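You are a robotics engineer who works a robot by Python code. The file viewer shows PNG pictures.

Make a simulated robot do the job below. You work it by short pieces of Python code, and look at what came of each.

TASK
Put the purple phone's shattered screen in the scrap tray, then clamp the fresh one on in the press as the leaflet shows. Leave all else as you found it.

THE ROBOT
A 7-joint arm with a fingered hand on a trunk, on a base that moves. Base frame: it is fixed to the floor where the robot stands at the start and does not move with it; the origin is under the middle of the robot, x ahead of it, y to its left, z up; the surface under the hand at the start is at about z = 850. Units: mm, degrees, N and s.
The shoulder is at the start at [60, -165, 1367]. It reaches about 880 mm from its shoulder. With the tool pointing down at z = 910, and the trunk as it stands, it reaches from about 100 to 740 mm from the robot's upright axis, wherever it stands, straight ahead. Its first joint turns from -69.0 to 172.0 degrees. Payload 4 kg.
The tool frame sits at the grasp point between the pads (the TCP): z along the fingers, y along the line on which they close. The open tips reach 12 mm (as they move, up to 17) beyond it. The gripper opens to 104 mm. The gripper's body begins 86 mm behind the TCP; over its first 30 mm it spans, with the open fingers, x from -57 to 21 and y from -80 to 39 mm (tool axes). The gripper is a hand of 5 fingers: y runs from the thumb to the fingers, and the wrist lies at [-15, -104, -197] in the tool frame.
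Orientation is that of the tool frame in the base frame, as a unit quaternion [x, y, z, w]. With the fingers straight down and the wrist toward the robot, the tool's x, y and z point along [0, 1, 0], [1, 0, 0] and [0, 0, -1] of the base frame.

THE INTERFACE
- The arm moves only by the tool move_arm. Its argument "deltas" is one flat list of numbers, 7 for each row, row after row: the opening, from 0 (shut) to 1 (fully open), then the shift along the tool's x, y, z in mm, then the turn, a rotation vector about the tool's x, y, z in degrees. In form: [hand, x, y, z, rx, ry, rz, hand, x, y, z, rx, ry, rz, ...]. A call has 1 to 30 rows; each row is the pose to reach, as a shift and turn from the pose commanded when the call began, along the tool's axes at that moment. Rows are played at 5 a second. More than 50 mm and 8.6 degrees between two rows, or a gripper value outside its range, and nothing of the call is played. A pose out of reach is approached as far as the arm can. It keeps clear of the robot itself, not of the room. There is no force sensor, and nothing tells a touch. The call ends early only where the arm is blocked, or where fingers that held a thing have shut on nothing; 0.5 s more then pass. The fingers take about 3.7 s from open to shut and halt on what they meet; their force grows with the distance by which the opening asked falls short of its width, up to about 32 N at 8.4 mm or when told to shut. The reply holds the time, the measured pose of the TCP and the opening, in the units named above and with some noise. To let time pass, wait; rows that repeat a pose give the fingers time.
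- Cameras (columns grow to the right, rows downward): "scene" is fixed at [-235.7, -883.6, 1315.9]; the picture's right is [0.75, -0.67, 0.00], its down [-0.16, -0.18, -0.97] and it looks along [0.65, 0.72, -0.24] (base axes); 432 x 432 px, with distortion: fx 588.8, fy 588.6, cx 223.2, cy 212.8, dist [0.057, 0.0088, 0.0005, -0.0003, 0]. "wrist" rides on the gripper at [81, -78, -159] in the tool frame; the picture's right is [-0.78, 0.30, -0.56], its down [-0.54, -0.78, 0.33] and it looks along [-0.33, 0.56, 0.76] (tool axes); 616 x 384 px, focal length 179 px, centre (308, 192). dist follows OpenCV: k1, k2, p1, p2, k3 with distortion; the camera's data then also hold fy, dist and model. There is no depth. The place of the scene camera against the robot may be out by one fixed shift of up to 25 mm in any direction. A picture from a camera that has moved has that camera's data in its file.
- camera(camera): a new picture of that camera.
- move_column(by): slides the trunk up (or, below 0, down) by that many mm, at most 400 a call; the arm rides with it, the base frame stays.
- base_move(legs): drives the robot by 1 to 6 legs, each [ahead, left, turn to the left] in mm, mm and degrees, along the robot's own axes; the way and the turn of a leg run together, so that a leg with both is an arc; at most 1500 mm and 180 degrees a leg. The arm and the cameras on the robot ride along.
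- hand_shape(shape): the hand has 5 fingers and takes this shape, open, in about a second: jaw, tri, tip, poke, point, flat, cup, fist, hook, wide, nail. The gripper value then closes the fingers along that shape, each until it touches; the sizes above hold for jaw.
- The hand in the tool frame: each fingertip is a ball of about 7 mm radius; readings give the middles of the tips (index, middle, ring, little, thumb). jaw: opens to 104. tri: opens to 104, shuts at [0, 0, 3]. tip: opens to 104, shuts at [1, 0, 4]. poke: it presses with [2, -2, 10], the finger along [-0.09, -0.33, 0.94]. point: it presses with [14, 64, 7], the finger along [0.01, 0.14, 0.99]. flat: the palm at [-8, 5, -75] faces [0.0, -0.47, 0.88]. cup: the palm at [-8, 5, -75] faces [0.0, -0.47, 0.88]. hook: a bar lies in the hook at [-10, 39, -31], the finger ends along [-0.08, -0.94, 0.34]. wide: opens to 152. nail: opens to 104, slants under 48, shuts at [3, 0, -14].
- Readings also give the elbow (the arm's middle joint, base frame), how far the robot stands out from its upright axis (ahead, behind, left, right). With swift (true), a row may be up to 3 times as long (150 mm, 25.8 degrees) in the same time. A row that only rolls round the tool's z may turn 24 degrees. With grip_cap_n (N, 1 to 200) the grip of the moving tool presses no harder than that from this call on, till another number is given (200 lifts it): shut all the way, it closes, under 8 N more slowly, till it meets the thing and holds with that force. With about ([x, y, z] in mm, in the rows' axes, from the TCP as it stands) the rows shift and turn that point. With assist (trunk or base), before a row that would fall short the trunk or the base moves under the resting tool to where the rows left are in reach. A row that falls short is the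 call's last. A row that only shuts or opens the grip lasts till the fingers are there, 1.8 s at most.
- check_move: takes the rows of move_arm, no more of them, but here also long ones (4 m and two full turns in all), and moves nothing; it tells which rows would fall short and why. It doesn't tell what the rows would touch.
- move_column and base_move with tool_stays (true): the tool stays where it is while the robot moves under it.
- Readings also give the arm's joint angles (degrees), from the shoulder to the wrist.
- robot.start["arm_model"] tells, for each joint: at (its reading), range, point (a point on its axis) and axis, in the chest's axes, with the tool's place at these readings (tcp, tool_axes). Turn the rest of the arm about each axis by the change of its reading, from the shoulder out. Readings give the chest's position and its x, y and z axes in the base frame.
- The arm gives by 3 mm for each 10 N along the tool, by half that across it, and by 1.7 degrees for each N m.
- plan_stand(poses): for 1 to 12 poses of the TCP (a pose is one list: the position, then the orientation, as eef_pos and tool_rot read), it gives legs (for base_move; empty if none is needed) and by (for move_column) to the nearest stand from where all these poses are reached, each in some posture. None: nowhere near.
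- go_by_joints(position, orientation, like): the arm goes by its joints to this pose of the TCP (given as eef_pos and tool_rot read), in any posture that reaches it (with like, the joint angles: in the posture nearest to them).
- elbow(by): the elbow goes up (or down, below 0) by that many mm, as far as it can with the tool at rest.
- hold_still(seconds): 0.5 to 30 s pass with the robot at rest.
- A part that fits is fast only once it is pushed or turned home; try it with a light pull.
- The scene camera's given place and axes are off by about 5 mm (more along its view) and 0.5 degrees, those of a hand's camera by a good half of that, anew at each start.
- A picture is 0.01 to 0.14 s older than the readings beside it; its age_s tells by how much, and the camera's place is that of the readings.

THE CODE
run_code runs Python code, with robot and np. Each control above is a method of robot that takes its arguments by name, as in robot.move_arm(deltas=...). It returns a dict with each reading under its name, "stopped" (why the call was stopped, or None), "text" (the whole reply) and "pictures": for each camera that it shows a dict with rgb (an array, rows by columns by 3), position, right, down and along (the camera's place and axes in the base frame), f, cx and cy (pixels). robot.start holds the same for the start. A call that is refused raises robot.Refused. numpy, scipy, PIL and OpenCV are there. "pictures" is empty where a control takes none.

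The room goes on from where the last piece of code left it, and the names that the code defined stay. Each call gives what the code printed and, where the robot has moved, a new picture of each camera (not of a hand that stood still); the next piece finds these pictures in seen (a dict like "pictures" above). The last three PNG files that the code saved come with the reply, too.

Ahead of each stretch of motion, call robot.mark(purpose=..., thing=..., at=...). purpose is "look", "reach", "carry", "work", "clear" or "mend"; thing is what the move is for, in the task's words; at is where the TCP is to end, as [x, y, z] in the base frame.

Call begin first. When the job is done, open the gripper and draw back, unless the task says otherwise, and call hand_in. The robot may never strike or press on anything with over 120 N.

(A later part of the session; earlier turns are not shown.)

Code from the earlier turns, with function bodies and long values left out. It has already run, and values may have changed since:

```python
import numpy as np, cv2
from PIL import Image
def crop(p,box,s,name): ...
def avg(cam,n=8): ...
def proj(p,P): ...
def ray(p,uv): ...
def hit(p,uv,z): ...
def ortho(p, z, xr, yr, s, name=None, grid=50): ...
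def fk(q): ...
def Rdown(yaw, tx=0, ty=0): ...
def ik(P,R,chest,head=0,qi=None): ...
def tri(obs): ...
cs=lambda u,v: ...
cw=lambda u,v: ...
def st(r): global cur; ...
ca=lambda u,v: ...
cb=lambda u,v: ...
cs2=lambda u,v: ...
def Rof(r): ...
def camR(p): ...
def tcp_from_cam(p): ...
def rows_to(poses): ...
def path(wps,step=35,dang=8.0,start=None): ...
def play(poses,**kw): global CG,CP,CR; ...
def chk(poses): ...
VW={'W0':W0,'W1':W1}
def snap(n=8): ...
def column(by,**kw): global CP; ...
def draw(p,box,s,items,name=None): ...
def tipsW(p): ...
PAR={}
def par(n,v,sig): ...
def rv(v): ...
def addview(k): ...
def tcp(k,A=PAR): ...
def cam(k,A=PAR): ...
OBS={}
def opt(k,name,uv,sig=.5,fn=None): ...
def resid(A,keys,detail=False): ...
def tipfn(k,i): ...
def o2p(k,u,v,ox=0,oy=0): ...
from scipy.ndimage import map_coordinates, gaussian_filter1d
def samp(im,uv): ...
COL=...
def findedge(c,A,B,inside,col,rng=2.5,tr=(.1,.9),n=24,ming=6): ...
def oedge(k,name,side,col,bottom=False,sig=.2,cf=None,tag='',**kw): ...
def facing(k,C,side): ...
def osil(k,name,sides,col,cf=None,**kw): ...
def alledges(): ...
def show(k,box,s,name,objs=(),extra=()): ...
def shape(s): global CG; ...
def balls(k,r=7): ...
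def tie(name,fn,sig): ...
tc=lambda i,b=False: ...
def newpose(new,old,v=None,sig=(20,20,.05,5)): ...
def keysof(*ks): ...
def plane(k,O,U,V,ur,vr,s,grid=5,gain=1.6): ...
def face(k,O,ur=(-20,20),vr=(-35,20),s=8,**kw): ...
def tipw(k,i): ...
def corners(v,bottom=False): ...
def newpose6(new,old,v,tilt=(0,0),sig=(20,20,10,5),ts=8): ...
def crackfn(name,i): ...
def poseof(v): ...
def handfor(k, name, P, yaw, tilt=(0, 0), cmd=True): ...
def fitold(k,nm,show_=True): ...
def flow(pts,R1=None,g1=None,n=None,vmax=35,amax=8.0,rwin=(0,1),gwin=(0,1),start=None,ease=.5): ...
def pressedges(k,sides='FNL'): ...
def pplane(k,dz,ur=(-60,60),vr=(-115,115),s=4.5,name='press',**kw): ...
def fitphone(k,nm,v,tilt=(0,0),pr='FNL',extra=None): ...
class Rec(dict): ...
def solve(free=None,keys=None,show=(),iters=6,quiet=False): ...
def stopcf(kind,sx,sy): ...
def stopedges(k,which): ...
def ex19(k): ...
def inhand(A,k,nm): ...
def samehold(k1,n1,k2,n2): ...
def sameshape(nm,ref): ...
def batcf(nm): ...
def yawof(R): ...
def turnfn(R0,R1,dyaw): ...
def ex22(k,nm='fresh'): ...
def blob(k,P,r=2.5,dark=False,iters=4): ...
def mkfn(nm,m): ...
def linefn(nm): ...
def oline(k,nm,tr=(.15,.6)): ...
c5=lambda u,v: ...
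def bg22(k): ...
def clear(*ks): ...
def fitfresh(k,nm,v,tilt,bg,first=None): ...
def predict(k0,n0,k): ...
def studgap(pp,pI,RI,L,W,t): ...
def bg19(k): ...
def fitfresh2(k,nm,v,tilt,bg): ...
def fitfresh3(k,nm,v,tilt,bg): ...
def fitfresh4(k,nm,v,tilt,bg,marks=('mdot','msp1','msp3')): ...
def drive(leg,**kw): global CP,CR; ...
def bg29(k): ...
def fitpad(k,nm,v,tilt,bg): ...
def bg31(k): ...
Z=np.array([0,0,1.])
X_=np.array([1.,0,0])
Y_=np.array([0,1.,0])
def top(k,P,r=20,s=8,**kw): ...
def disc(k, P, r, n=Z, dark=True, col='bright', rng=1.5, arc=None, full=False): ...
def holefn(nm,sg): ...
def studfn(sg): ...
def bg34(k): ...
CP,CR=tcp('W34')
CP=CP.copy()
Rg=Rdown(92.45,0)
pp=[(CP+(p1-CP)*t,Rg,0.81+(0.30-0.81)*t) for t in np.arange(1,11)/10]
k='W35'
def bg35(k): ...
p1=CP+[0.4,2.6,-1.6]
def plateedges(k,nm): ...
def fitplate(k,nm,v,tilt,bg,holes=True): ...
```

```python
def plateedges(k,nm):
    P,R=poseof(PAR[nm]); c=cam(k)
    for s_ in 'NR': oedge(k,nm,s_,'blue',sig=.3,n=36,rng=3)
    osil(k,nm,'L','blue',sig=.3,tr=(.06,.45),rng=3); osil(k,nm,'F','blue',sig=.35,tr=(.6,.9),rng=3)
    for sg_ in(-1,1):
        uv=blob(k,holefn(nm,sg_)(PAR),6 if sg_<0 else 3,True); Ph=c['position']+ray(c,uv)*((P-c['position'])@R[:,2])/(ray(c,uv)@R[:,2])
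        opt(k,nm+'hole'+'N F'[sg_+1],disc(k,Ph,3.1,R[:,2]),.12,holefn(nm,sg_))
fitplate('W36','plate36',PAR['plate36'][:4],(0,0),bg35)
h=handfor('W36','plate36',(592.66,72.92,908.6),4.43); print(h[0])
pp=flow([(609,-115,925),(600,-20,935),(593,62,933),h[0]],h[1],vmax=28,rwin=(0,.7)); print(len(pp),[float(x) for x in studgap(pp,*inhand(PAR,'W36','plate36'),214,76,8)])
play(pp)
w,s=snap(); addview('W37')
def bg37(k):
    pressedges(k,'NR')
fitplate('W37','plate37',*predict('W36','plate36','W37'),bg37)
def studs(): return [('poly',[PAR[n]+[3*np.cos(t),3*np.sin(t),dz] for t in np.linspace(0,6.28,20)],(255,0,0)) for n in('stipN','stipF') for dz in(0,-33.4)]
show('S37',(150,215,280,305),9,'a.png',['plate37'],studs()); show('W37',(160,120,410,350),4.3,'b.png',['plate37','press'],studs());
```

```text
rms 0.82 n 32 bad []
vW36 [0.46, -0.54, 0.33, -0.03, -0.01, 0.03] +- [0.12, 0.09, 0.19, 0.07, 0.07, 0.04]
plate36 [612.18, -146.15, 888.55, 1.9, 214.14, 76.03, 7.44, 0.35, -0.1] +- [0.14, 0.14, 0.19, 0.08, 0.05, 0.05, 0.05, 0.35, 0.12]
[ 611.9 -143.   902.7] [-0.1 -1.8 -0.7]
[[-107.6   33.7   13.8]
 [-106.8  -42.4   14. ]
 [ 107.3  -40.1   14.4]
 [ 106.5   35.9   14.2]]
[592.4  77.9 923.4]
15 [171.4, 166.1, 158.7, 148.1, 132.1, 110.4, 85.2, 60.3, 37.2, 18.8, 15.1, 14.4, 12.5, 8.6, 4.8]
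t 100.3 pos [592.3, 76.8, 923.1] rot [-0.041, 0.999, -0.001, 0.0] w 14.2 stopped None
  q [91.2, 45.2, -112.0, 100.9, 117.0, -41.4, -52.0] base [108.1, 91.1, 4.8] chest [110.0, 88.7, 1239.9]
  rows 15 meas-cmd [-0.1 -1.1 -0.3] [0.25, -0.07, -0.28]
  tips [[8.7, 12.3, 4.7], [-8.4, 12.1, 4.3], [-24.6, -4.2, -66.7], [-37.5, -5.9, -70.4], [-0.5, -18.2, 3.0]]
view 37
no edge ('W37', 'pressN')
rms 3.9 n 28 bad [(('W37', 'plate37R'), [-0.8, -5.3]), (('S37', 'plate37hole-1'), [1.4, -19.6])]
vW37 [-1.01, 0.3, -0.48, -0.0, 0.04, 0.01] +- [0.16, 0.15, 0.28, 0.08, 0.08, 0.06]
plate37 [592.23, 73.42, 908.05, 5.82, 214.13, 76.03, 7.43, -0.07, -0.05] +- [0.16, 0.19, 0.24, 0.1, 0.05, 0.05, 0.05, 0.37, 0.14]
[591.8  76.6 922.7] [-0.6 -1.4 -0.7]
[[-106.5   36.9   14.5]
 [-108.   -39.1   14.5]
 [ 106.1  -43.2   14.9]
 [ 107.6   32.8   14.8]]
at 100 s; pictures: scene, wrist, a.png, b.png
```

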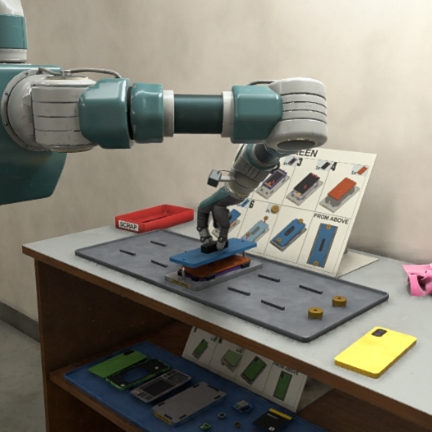

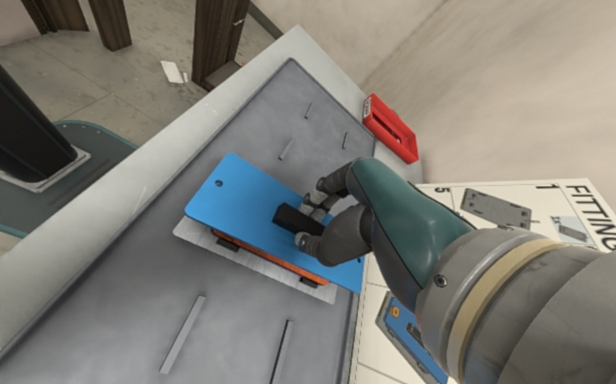

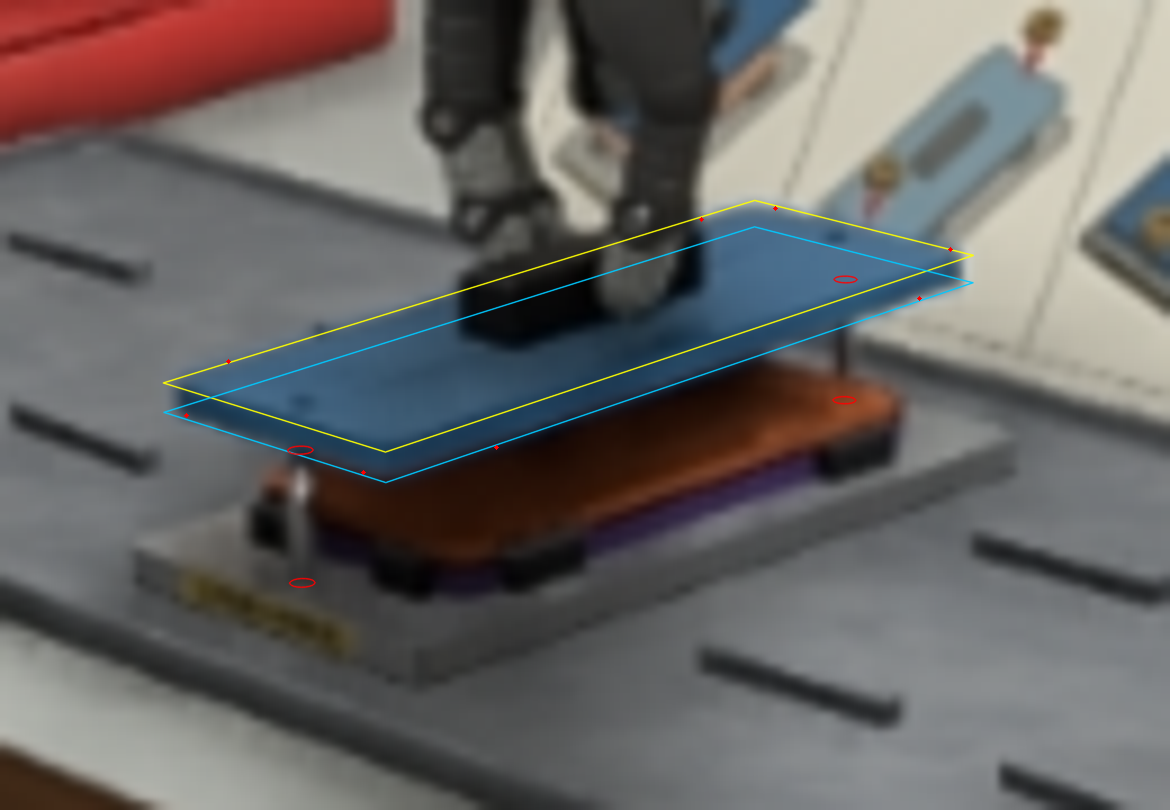

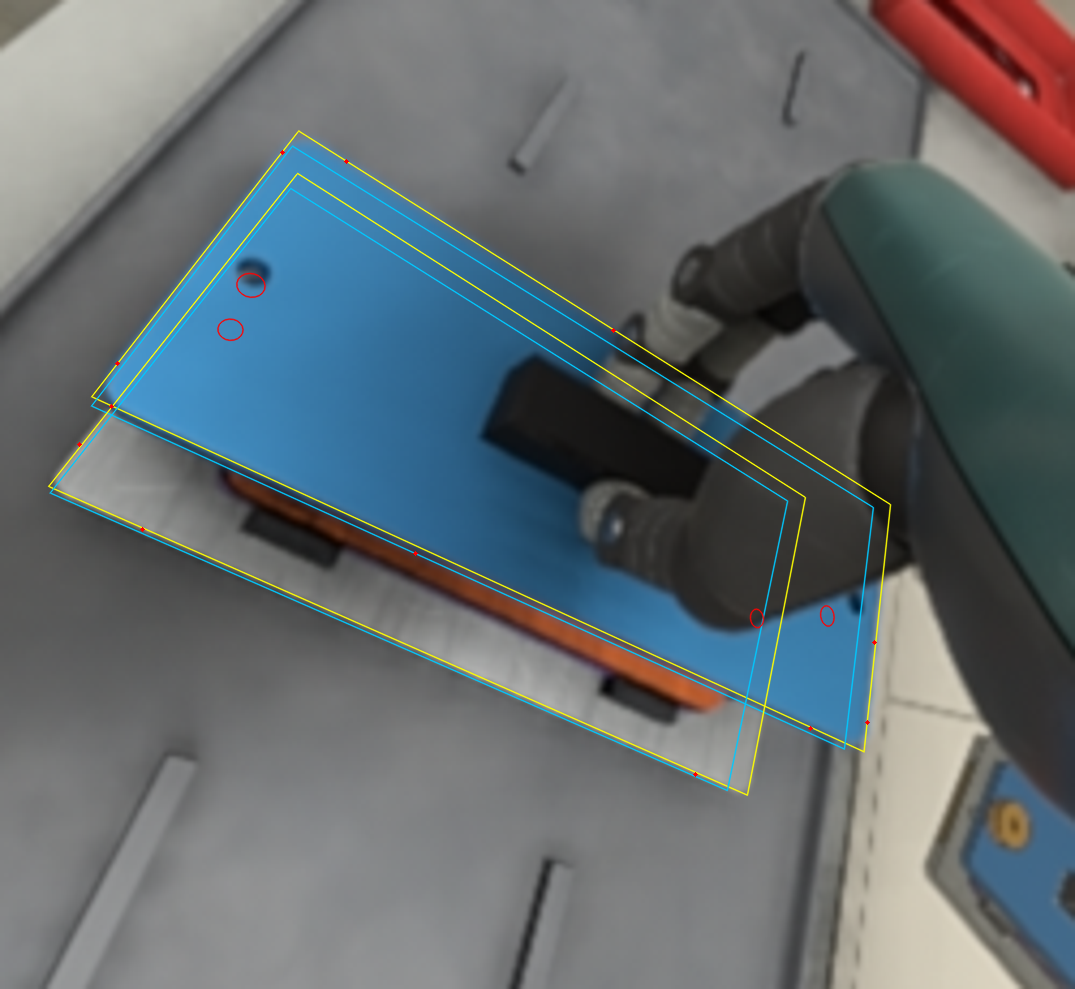

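```python
def bg37(k):
    oedge(k,'press','R','bright',sig=.12,n=40,tr=(.05,.95),rng=1.5); oedge(k,'press','N','bright',tr=(.07,.2),n=10,rng=2); oedge(k,'press','F','bright',tr=(.76,.93),n=10,rng=2)
    stopedges(k,[('s',-1,-1,'R'),('s',1,-1,'R')])
def fitplate2(k,nm,v,tilt,bg,far=False):
    sk='S'+k[1:]; clear(k,sk); newpose6(nm,'plate',v,tilt)
    for it in range(3):
        bg(k); P,R=poseof(PAR[nm])
        oedge(k,nm,'N','blue',sig=.25,n=36); osil(k,nm,'L','blue',sig=.25,tr=(.06,.45)); osil(k,nm,'F','blue',sig=.3,tr=(.6,.9))
        oedge(k,nm,'R','bright',sig=.25,n=36,rng=1.2)
        opt(k,nm+'holeN',disc(k,holefn(nm,-1)(PAR),3.2,R[:,2],dark=True,col='blue',rng=1.2),.25,holefn(nm,-1))
        osil(sk,nm,'FLN','blue',rng=2.5,sig=.3)
        for sg_ in(-1,1): opt(sk,nm+'hole%d'%sg_,blob(sk,holefn(nm,sg_)(PAR),1.5,True,2),.2,holefn(nm,sg_))
        solve(['v'+k,nm],keysof(k,sk),show='all' if it==2 else ())
    print(tcp(k)[0]-VW[k]['CP'],'hole-stud',(holefn(nm,-1)(PAR)-PAR['stipN']).round(2).tolist(),(holefn(nm,1)(PAR)-PAR['stipF']).round(2).tolist())
fitplate2('W37','plate37',PAR['plate37'][:4],(0,0),bg37); _=resid(PAR,keysof('W37','S37'),True)
for kk in('S16','S33'):
    for n in('stipN','stipF'): P=PAR[n]-[0,0,7]; print(kk,n,(blob(kk,P,3)-proj(cam(kk),P[None])[0]).round(2).tolist())
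Image.fromarray(np.vstack([np.hstack([top(k,holefn(nm,sg_)(PAR),r=12,s=16,gain=1.3,grid=2) for k,nm in(('W36','plate36'),('W37','plate37'))]+[face('S37',PAR[n],ur=(-12,12),vr=(-16,8),s=16,grid=2)]) for sg_,n in((1,'stipF'),(-1,'stipN'))])).save('a.png')
```

```text
rms 0.56 n 30 bad []
vW37 [-0.83, 0.27, 0.06, 0.01, 0.05, -0.01] +- [0.15, 0.11, 0.22, 0.08, 0.07, 0.04]
plate37 [592.35, 73.79, 908.34, 6.12, 214.14, 76.02, 7.43, -0.82, 0.29] +- [0.17, 0.19, 0.21, 0.11, 0.05, 0.05, 0.05, 0.36, 0.12]
[-0.4 -1.4 -0.2] hole-stud [-0.03, -1.97, 12.24] [-0.56, 3.73, 11.26]
('W37', 'pressR') [-0.03, 0.02]
('W37', 'pressN') [0.04, 0.13]
('W37', 'pressF') [0.14, -0.04]
('W37', 'stops-1-1Rb') [-0.06, 0.0]
('W37', 'stops1-1Rb') [-0.08, -0.09]
('W37', 'plate37N') [-0.09, 0.22]
('W37', 'plate37L') [-0.18, 0.05]
('W37', 'plate37F') [-0.12, -0.18]
('W37', 'plate37R') [0.21, 0.03]
('W37', 'plate37holeN') [0.31, -0.19]
('S37', 'plate37F') [0.07, 0.1]
('S37', 'plate37L') [-0.03, 0.14]
('S37', 'plate37Nb') [-0.23, 0.24]
('S37', 'plate37hole-1') [0.17, 0.07]
('S37', 'plate37hole1') [-0.14, -0.12]
S16 stipN [0.18, -0.07]
S16 stipF [0.06, -0.56]
S33 stipN [0.22, 0.17]
S33 stipF [0.04, -0.65]
at 100 s; pictures: a.png
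```

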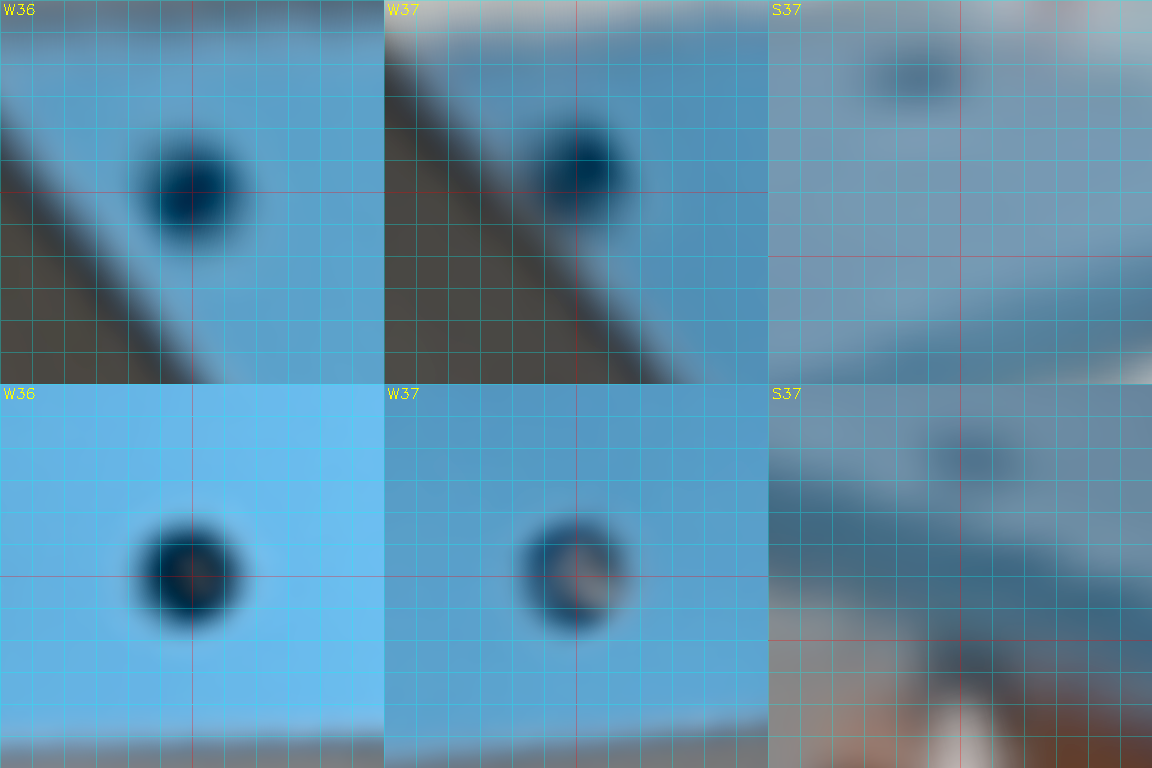

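```python
def manual(k,nm,sg_,dx,dy,sig=.15): opt(k,nm+'hole'+'N F'[sg_+1],proj(cam(k),(holefn(nm,sg_)(PAR)+[dx,dy,0])[None])[0],sig,holefn(nm,sg_))
def rep(k,nm):
    solve(['v'+k,nm],keysof(k,'S'+k[1:]),show='all'); print('hole-stud',(holefn(nm,-1)(PAR)-PAR['stipN']).round(2).tolist(),(holefn(nm,1)(PAR)-PAR['stipF']).round(2).tolist())
manual('W37','plate37',-1,.1,.15,.12); manual('W37','plate37',1,1.0,0.0,.15); rep('W37','plate37')
h=handfor('W37','plate37',(592.66,72.92,906.2),4.43); print(h[0]-CP)
play(path([(h[0],h[1],None,1.3)]))
w,s=snap(); addview('W38')
fitplate2('W38','plate38',*predict('W37','plate37','W38'),bg37)
def holeviews(k,nm): Image.fromarray(np.vstack([np.hstack([top(k,holefn(nm,sg_)(PAR),r=12,s=16,gain=1.3,grid=2),face('S'+k[1:],PAR[n],ur=(-12,12),vr=(-14,10),s=16,grid=2)]) for sg_,n in((1,'stipF'),(-1,'stipN'))])).save('a.png')
holeviews('W38','plate38')
```

```text
rms 0.64 n 32 bad []
vW37 [-0.85, 0.3, -0.09, -0.0, 0.04, -0.01] +- [0.15, 0.11, 0.22, 0.08, 0.07, 0.04]
plate37 [592.46, 73.7, 908.45, 6.0, 214.14, 76.02, 7.43, -0.81, 0.23] +- [0.15, 0.15, 0.2, 0.08, 0.05, 0.05, 0.05, 0.36, 0.12]
hole-stud [0.06, -1.86, 12.25] [-0.42, 3.46, 11.48]
[ 0.2 -1.  -2.2]
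t 101.0 pos [591.5, 75.7, 921.0] rot [-0.03, 1.0, 0.004, 0.001] w 14.2 stopped None
  q [90.9, 45.7, -112.2, 101.4, 116.3, -39.9, -51.1] base [108.1, 91.1, 4.8] chest [109.8, 88.4, 1239.9]
  rows 2 meas-cmd [-1.1 -1.3 -0.2] [-0.0, -0.01, 0.03]
  tips [[8.7, 12.3, 4.7], [-8.4, 12.1, 4.3], [-24.6, -4.2, -66.7], [-37.5, -5.9, -70.4], [-0.5, -18.2, 3.0]]
view 38
rms 0.62 n 30 bad []
vW38 [0.32, 0.45, 0.56, 0.02, -0.02, 0.01] +- [0.15, 0.11, 0.23, 0.08, 0.07, 0.04]
plate38 [592.47, 73.06, 906.5, 5.01, 214.14, 76.02, 7.44, -0.39, -0.12] +- [0.17, 0.18, 0.22, 0.11, 0.05, 0.05, 0.05, 0.37, 0.12]
[-0.6 -1.2 -0.1] hole-stud [-0.09, -0.83, 9.71] [-0.25, 1.14, 10.11]
at 101 s; pictures: scene, wrist, a.png
```

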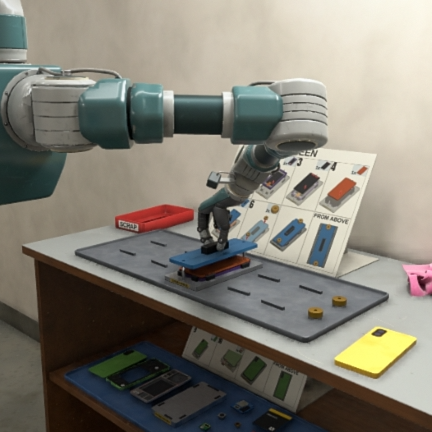

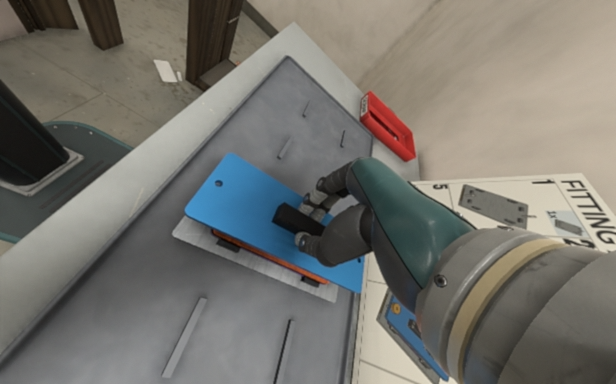

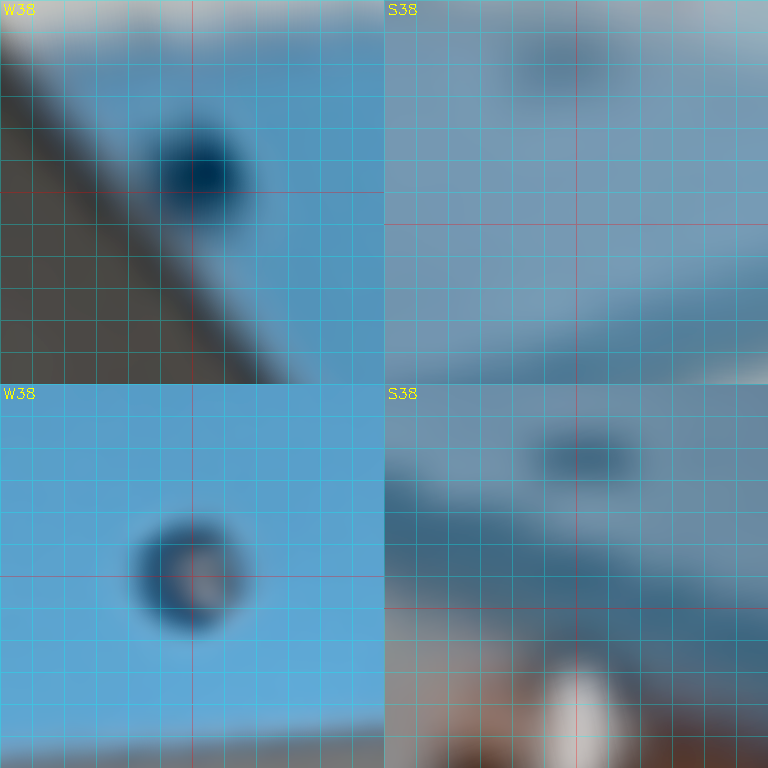

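```python
manual('W38','plate38',-1,0,.1,.12); manual('W38','plate38',1,0.8,-0.2,.15); rep('W38','plate38')
h=handfor('W38','plate38',(592.66,72.92,905.6),4.43,(-.2,0)); print(h[0]-CP)
play([(h[0],h[1],0),(h[0]-[0,0,.6],h[1],0)]+path([(h[0]-[0,0,6],h[1],0,1.4)],start=(h[0]-[0,0,.6],h[1],0)))
w,s=snap(); addview('W39')
fitplate2('W39','plate39',*predict('W38','plate38','W39'),bg37); print(inhand(PAR,'W38','plate38')[0],inhand(PAR,'W39','plate39')[0])
holeviews('W39','plate39'); show('S39',(150,215,280,305),9,'b.png');
```

```text
rms 0.73 n 32 bad []
vW38 [0.3, 0.47, 0.42, 0.01, -0.03, 0.02] +- [0.15, 0.11, 0.22, 0.08, 0.07, 0.04]
plate38 [592.5, 72.91, 906.62, 4.89, 214.13, 76.01, 7.44, -0.39, -0.18] +- [0.15, 0.15, 0.21, 0.09, 0.05, 0.05, 0.05, 0.37, 0.12]
hole-stud [-0.08, -0.79, 9.73] [-0.21, 0.78, 10.33]
[ 0.2 -0.  -1. ]
t 102.4 pos [591.8, 75.5, 913.8] rot [-0.026, 1.0, 0.005, 0.001] w 14.5 stopped None
  q [91.0, 45.4, -113.5, 100.9, 117.2, -38.6, -51.9] base [108.1, 91.1, 4.8] chest [110.0, 88.8, 1239.9]
  rows 6 meas-cmd [-1.  -1.4 -0.4] [-0.07, -0.2, 0.03]
  tips [[8.7, 12.3, 4.7], [-10.3, 12.1, 3.5], [-24.6, -4.2, -66.7], [-37.5, -5.9, -70.4], [-0.5, -18.2, 3.0]]
view 39
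rms 0.71 n 30 bad []
vW39 [0.67, 0.46, 0.49, 0.01, -0.04, -0.01] +- [0.14, 0.1, 0.22, 0.08, 0.07, 0.04]
plate39 [593.27, 72.8, 900.25, 4.13, 214.14, 76.02, 7.43, -0.28, -1.31] +- [0.16, 0.18, 0.22, 0.11, 0.05, 0.05, 0.05, 0.37, 0.13]
[-0.3 -1.2  0.2] hole-stud [0.62, 0.38, 1.45] [0.64, -0.6, 5.87]
[-0.3 -3.  14.3] [-0.5 -3.1 14.1]
at 102 s; pictures: scene, wrist, a.png, b.png
```

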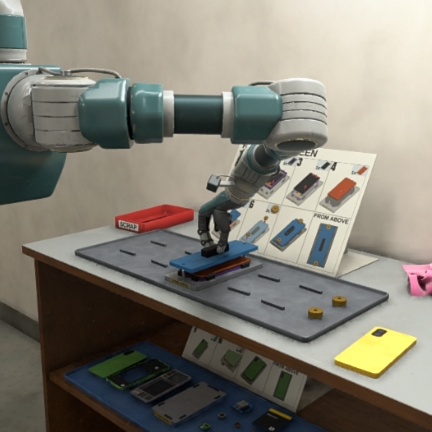

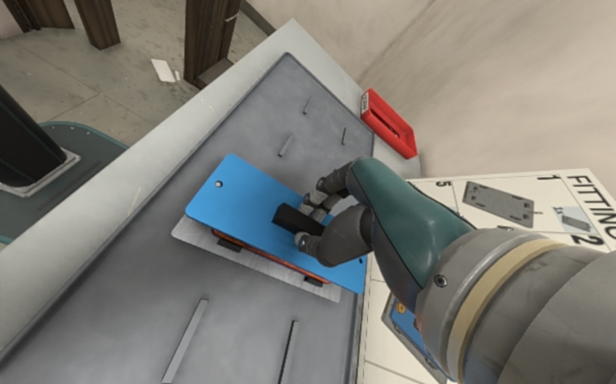

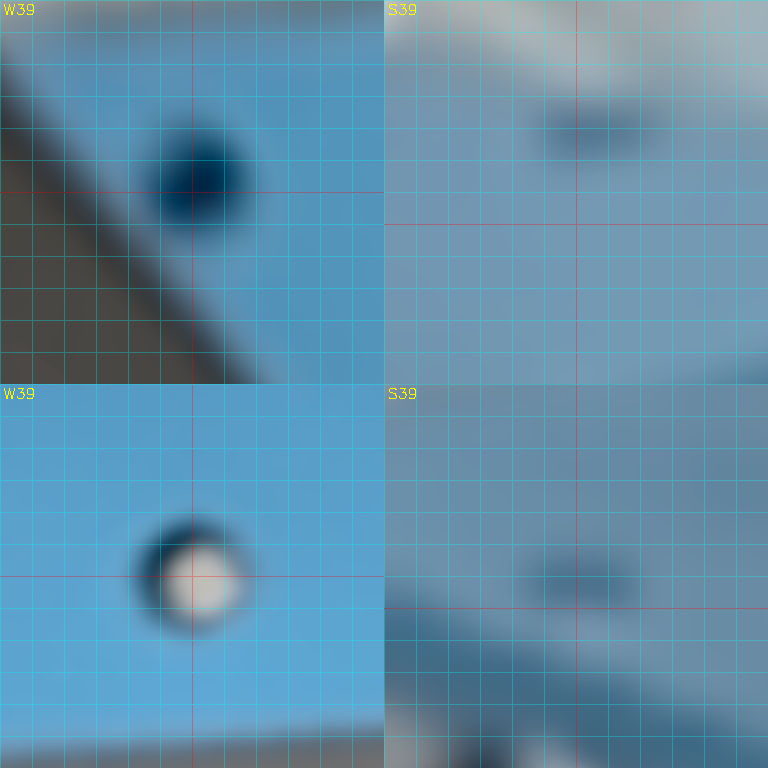

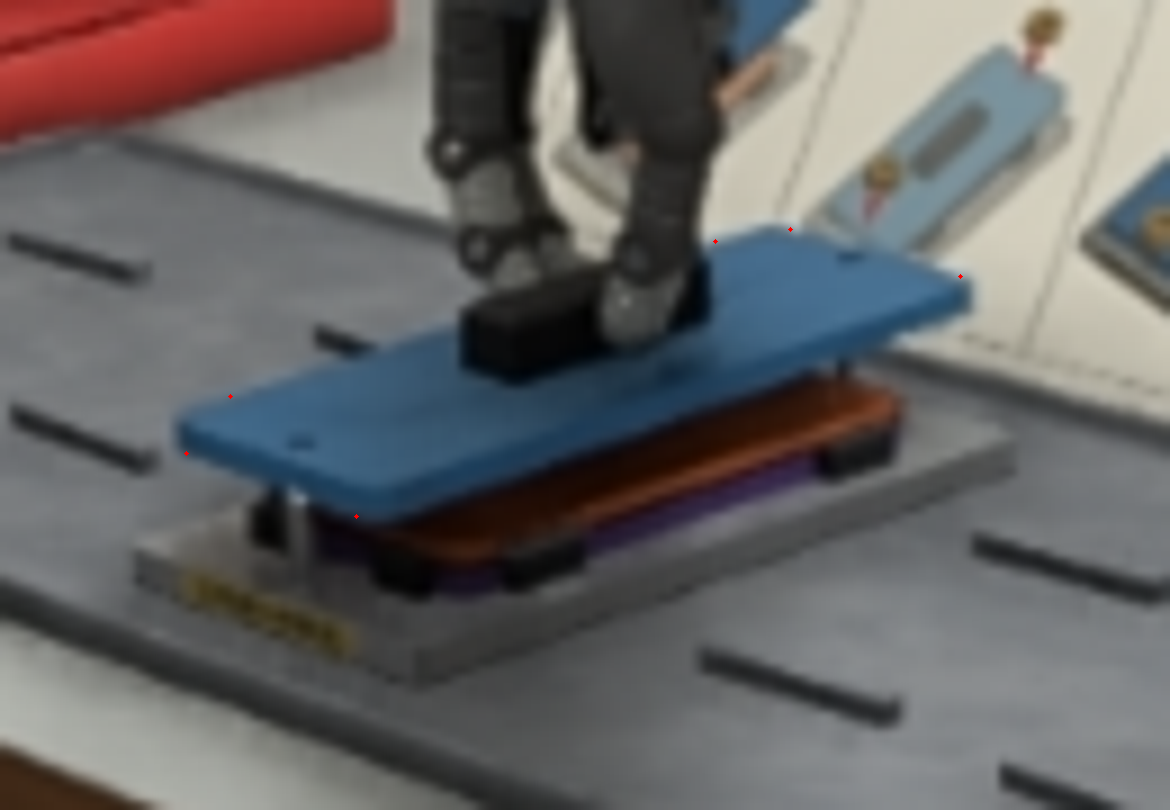

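```python
manual('W39','plate39',-1,0,0,.12); manual('W39','plate39',1,0.6,-0.3,.15); rep('W39','plate39')
R1=rv([0,0,0.42])@CR; p1=CP+[-0.6,0.2,0]
play([(p1,R1,0),(p1,R1,0),(p1-[0,0,1],R1,0),(p1-[0,0,2],R1,0)])
w,s=snap(); addview('W40')
fitplate2('W40','plate40',*predict('W38','plate38','W40'),bg37); print(inhand(PAR,'W40','plate40')[0])
holeviews('W40','plate40'); show('S40',(150,215,280,305),9,'b.png');
```

```text
rms 0.75 n 32 bad []
vW39 [0.64, 0.48, 0.4, -0.0, -0.04, -0.01] +- [0.14, 0.1, 0.21, 0.08, 0.07, 0.04]
plate39 [593.31, 72.62, 900.34, 4.02, 214.13, 76.01, 7.43, -0.24, -1.36] +- [0.14, 0.15, 0.2, 0.09, 0.05, 0.05, 0.05, 0.37, 0.12]
hole-stud [0.65, 0.39, 1.45] [0.69, -0.96, 6.06]
t 103.5 pos [592.4, 75.6, 911.5] rot [-0.031, 0.999, 0.006, 0.0] w 14.6 stopped None
  q [90.4, 45.2, -113.2, 100.5, 117.4, -38.9, -52.8] base [108.1, 91.1, 4.8] chest [109.9, 88.6, 1239.9]
  rows 4 meas-cmd [ 0.2 -1.5 -0.7] [0.05, -0.09, 0.19]
  tips [[8.7, 12.3, 4.7], [-10.3, 12.1, 3.5], [-24.6, -4.2, -66.7], [-37.5, -5.9, -70.4], [0.2, -18.8, 3.1]]
view 40
rms 1.28 n 30 bad [(('S40', 'plate40hole-1'), [6.1, 1.6])]
vW40 [-0.06, 0.45, 0.52, -0.0, -0.01, -0.02] +- [0.14, 0.1, 0.22, 0.08, 0.07, 0.04]
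plate40 [592.52, 73.11, 897.5, 4.01, 214.14, 76.02, 7.44, -0.17, -0.34] +- [0.17, 0.18, 0.22, 0.11, 0.05, 0.05, 0.05, 0.37, 0.13]
[-0.1 -1.1 -0.3] hole-stud [-0.17, 0.9, 0.34] [-0.07, -0.5, 1.48]
[-0.2 -3.1 14.4]
at 104 s; pictures: scene, wrist, a.png, b.png
```

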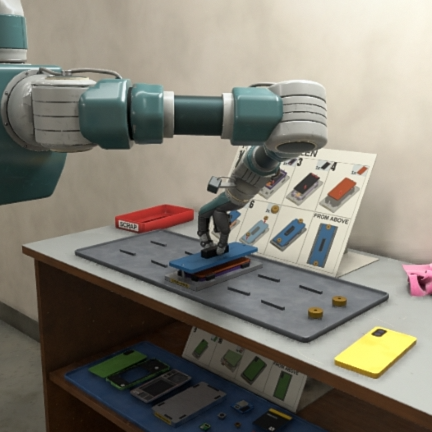

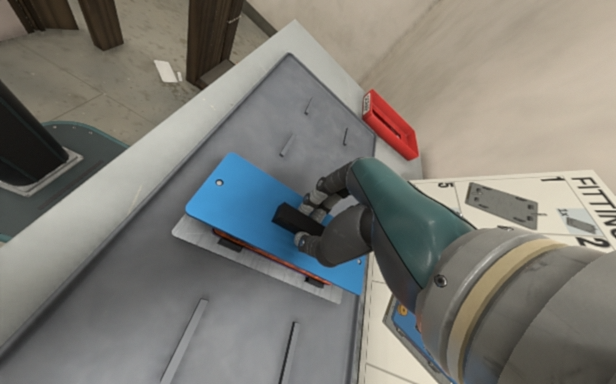

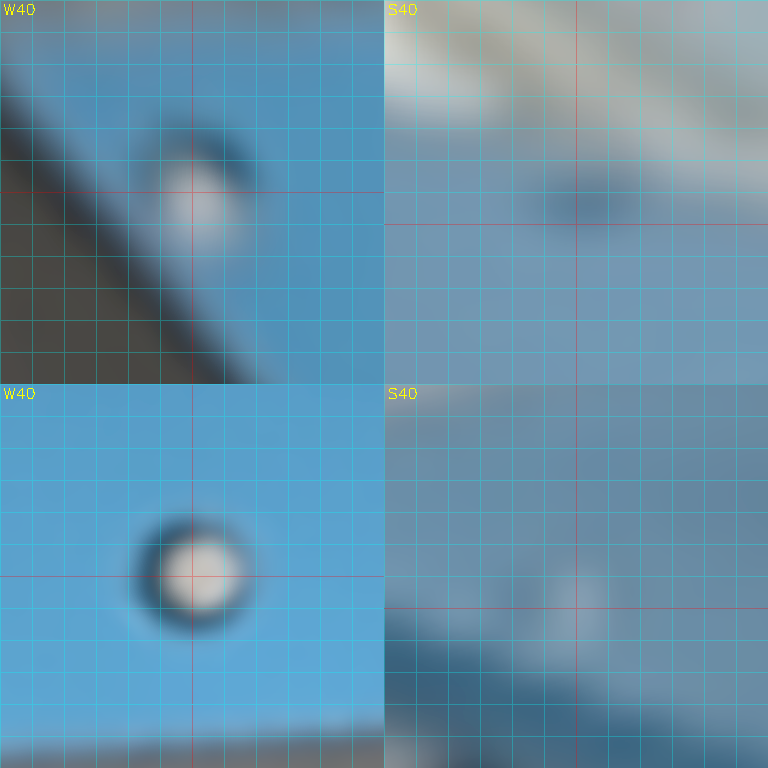

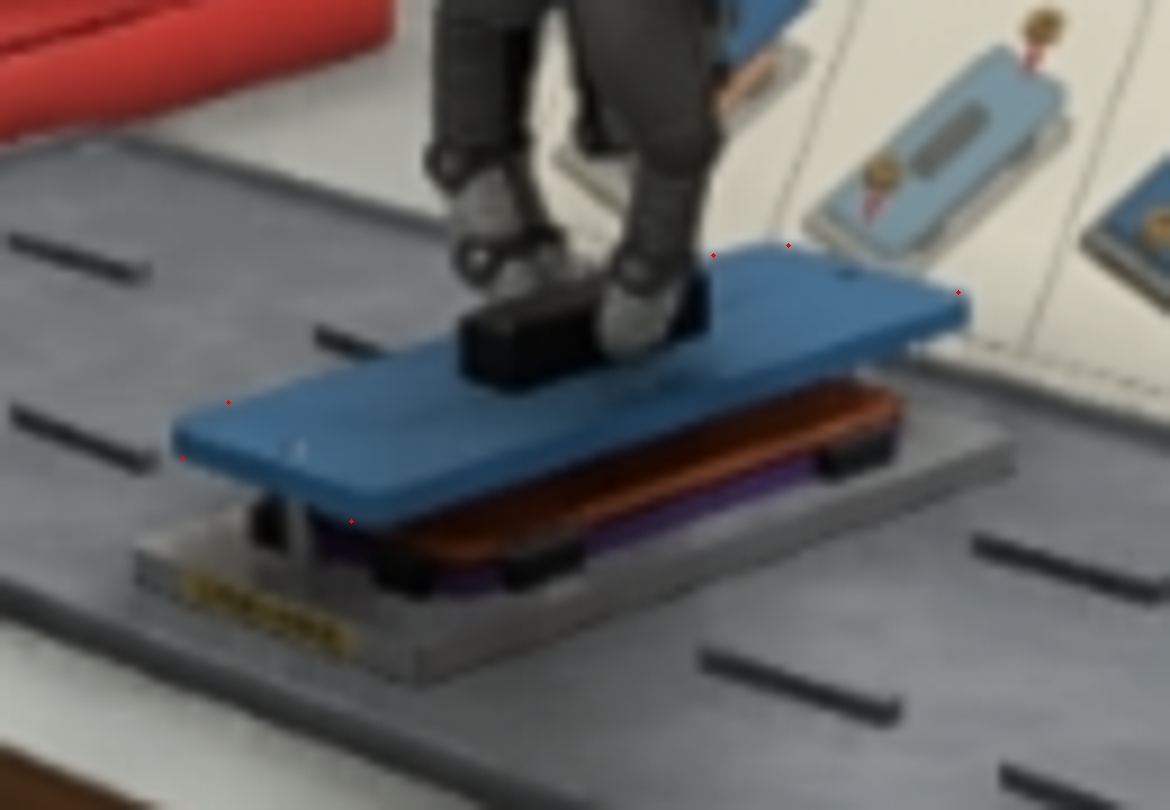

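```python
p1=CP+[0,-0.1,-13.6]
play(path([(p1,CR,0,2.3)]))
w,s=snap(); addview('W41')
def fitplate3(k,nm,v,tilt,bg):
    sk='S'+k[1:]; clear(k,sk); newpose6(nm,'plate',v,tilt)
    for it in range(3):
        bg(k); oedge(k,nm,'N','blue',sig=.25,n=36); osil(k,nm,'L','blue',sig=.25,tr=(.06,.45)); osil(k,nm,'F','blue',sig=.3,tr=(.6,.9)); osil(k,nm,'R','blue',sig=.4,n=36)
        osil(sk,nm,'FLNR','blue',rng=2.5,sig=.3)
        solve(['v'+k,nm],keysof(k,sk),show='all' if it==2 else ())
    print(tcp(k)[0]-VW[k]['CP'],'hole-stud',(holefn(nm,-1)(PAR)-PAR['stipN']).round(2).tolist(),(holefn(nm,1)(PAR)-PAR['stipF']).round(2).tolist())
fitplate3('W41','plate41',*predict('W38','plate38','W41'),bg37); print(inhand(PAR,'W41','plate41')[0])
show('S41',(150,215,280,305),9,'b.png')
if PAR['plate41'][2]<885.6 and abs(PAR['plate41'][8])<.7:
    robot.mark(purpose='clear',thing="blue plate of the press",at=[591,70,932])
    play([(p1,CR,0.2),(p1,CR,0.30)]+flow([p1+[0,0,18],(591,70,932)],g1=0.42,start=(p1,CR,.30),vmax=14))
    w,s=snap(); addview('W42')
    fitplate3('W42','plate42',PAR['plate41'][:4],(0,0),bg37)
    show('S42',(150,215,280,305),9,'b.png'); show('W42',(150,130,390,350),4.5,'c.png')
Image.fromarray(np.hstack([top('W35',PAR[n],s=14,gain=1) for n in('nutN','nutF')])).save('a.png')
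def facet(k,P):
    th=np.radians(np.arange(0,360,2)); D=np.outer(np.cos(th),X_)+np.outer(np.sin(th),Y_); s_=np.arange(12,16,.03)
    pr=samp(cam(k)['rgb'],proj(cam(k),P+D[:,None]*s_[None,:,None]))[...,0]; rr=s_[(-gaussian_filter1d(pr,6,axis=1,order=1)).argmax(1)]; c=np.mean((rr-rr.mean())*np.exp(12j*th))
    return round(rr.mean(),2),round(2*abs(c),2),'face normal at',round((np.degrees(np.angle(c))/12+15)%30,1)
for n in('nutN','nutF'): print(n,[facet(k,PAR[n]) for k in('W35','W36')])
```

```text
t 105.1 pos [591.8, 77.1, 896.9] rot [-0.031, 0.999, 0.006, 0.0] w 14.7 stopped None
  q [88.6, 44.7, -113.1, 99.5, 116.9, -38.1, -53.5] base [108.1, 91.1, 4.8] chest [110.0, 88.6, 1239.9]
  rows 6 meas-cmd [-0.4  0.1 -1.7] [0.05, -0.09, 0.19]
  tips [[7.2, 11.5, 3.2], [-8.5, 11.4, 2.3], [-24.6, -4.2, -66.7], [-37.5, -5.9, -70.4], [-0.8, -17.9, 3.5]]
view 41
rms 0.65 n 26 bad []
vW41 [0.26, -1.01, 0.3, -0.01, 0.0, -0.03] +- [0.13, 0.09, 0.21, 0.08, 0.07, 0.04]
plate41 [592.13, 73.87, 883.84, 3.91, 214.14, 76.01, 7.43, -0.5, -0.26] +- [0.19, 0.27, 0.25, 0.16, 0.05, 0.05, 0.05, 0.38, 0.15]
[-0.3 -1.  -0.2] hole-stud [-0.57, 1.82, -13.18] [-0.45, 0.11, -12.31]
[-0.  -2.4 14.5]
t 107.6 pos [590.0, 69.3, 931.4] rot [-0.03, 1.0, 0.006, 0.0] w 43.2 stopped None
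  q [92.1, 47.1, -112.4, 102.1, 117.7, -40.9, -52.1] base [108.1, 91.1, 4.8] chest [108.9, 90.1, 1241.5]
  rows 6 meas-cmd [-1.  -0.7 -0.6] [0.05, -0.09, 0.07]
  tips [[9.2, 29.4, 3.4], [-9.3, 28.1, 4.1], [-24.9, -7.2, -55.4], [-37.4, -9.1, -60.6], [-0.1, -30.3, 2.9]]
view 42
rms 0.69 n 26 bad []
vW42 [0.11, -0.32, 0.65, -0.01, -0.01, 0.01] +- [0.16, 0.12, 0.25, 0.08, 0.07, 0.05]
plate42 [592.1, 73.58, 883.73, 4.06, 214.14, 76.01, 7.43, -0.44, -0.23] +- [0.21, 0.3, 0.27, 0.18, 0.05, 0.05, 0.05, 0.41, 0.16]
[-0.7 -1.3  0. ] hole-stud [-0.59, 1.27, -13.24] [-0.5, 0.07, -12.47]
nutN [(np.float64(13.96), np.float64(0.17), 'face normal at', np.float64(19.7)), (np.float64(14.0), np.float64(0.17), 'face normal at', np.float64(19.6))]
nutF [(np.float64(14.06), np.float64(0.16), 'face normal at', np.float64(19.8)), (np.float64(14.08), np.float64(0.16), 'face normal at', np.float64(20.2))]
at 108 s; pictures: scene, wrist, b.png, c.png, a.png
```

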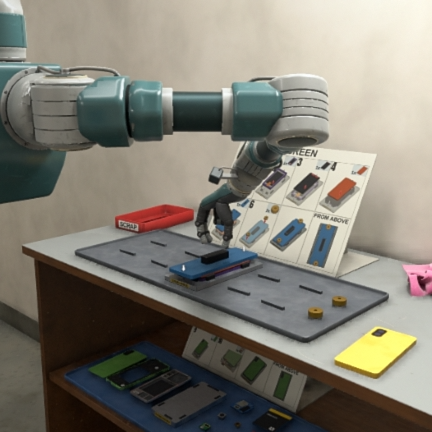

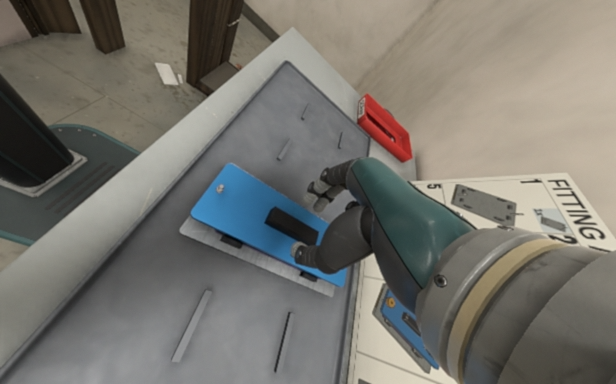

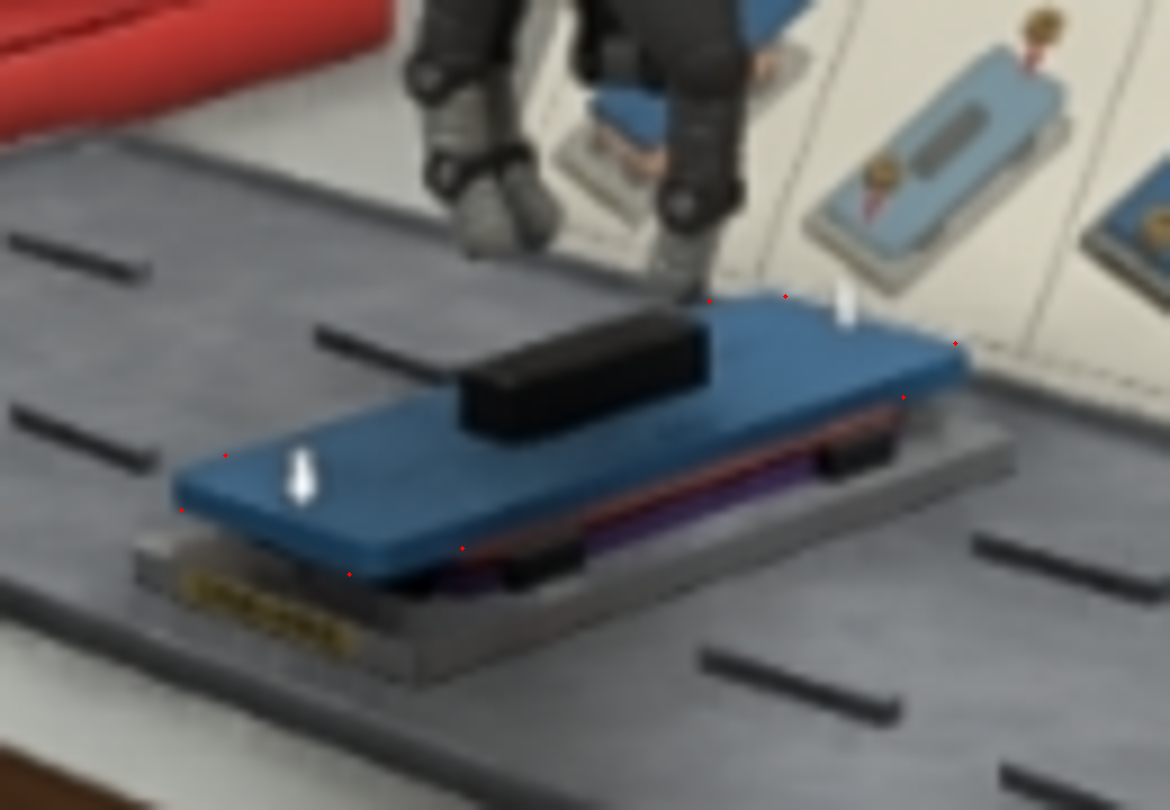

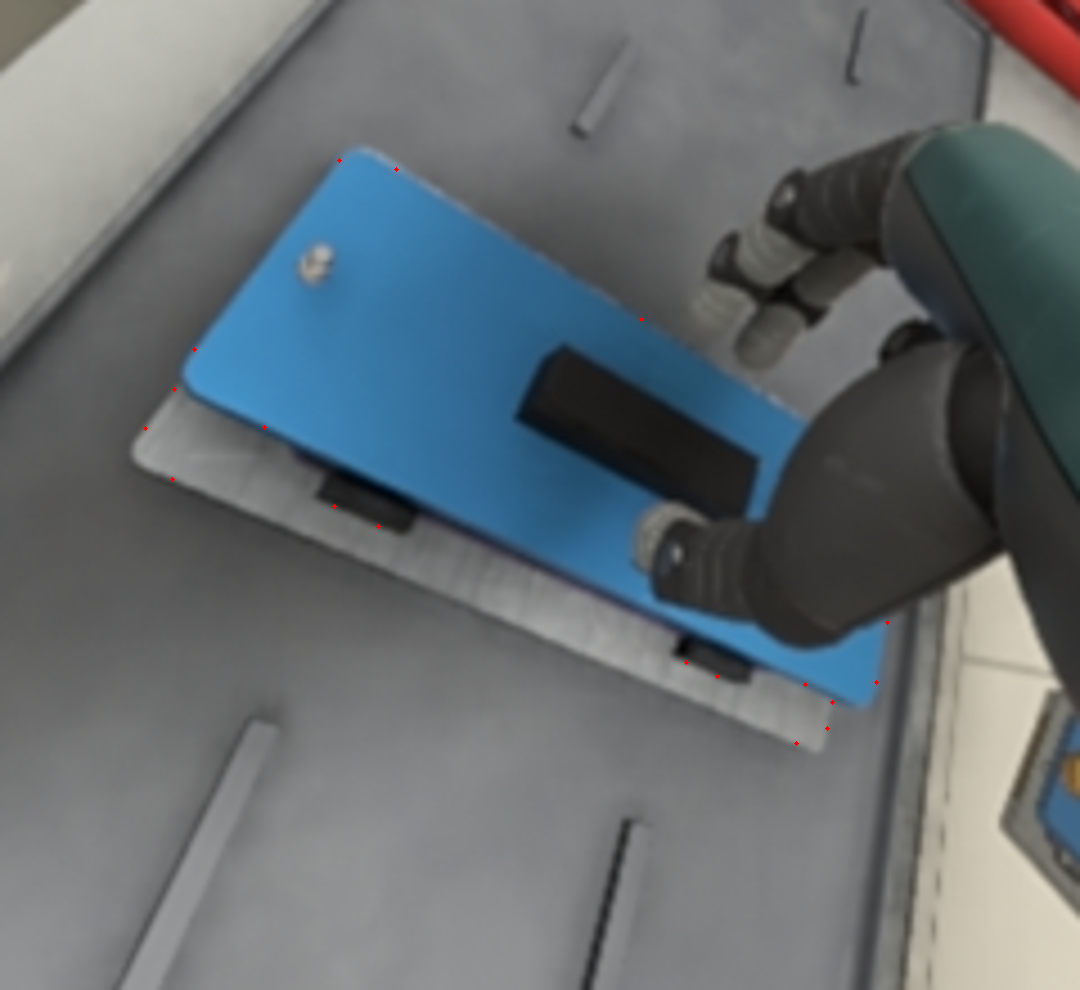

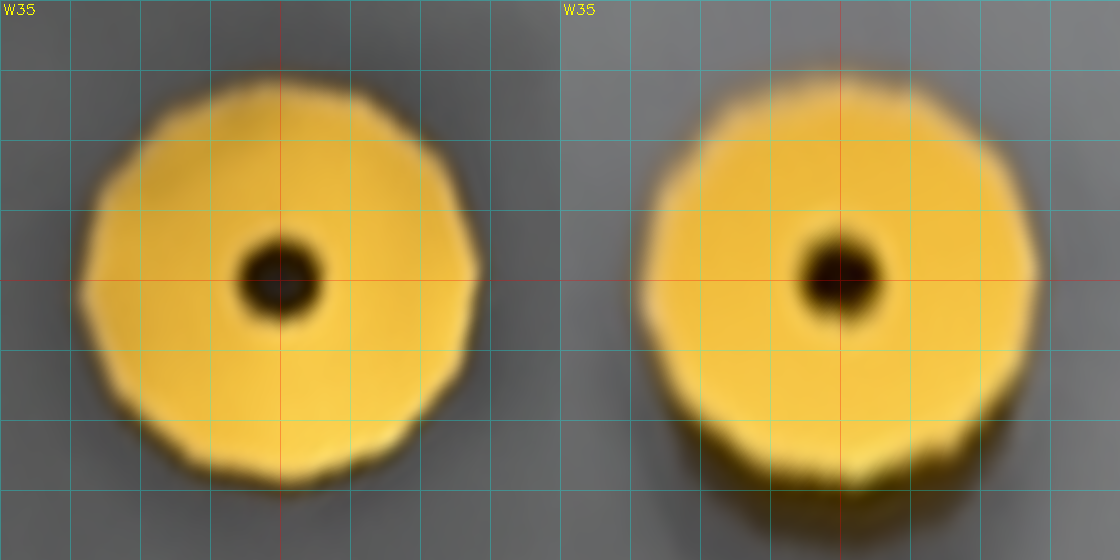

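```python
off=np.array([-0.5,-1.4,-0.1])
Rn=Rdown(109.7,0); p1=PAR['nutN']+Rn@[0,1.2,-2.4]-off
robot.mark(purpose='reach',thing="first nut of the press",at=p1.round(1).tolist())
play(flow([(584,-40,930),(575,-205,912),p1+[0,0,18],p1],Rn,0.42,vmax=40,rwin=(0,.7),ease=.7))
w,s=snap(); addview('W43')
k='W43'; P,R=tcp(k); print(P-CP,(PAR['nutN']-P)@R)
o=disc(k,PAR['nutN'],2.8,full=True); print(o[1],o[2],(o[1]-P)@R)
show('S43',(270,250,370,340),10,'a.png',[],balls('S43')); show('W43',(240,150,380,290),7,'b.png',[],balls('W43'));
```

```text
t 111.4 pos [571.8, -234.3, 869.6] rot [-0.172, 0.985, 0.002, 0.002] w 43.3 stopped None
  q [81.0, 69.7, -108.5, 77.9, 131.5, -72.6, -112.3] base [108.1, 91.1, 4.8] chest [107.6, 86.4, 1240.1]
  rows 18 meas-cmd [-2.  -1.5 -0.1] [0.27, -0.19, 0.11]
  tips [[9.2, 29.4, 3.4], [-9.3, 28.1, 4.1], [-24.9, -7.2, -55.4], [-37.4, -9.1, -60.6], [-0.1, -30.3, 2.9]]
view 43
[-1.7 -1.8 -0.8] [-1.3 -1.2  1.7]
[ 572.4 -236.1  867.2] 2.7315088772078235 [ 0.2 -1.4  1.7]
at 111 s; pictures: scene, wrist, a.png, b.png
```

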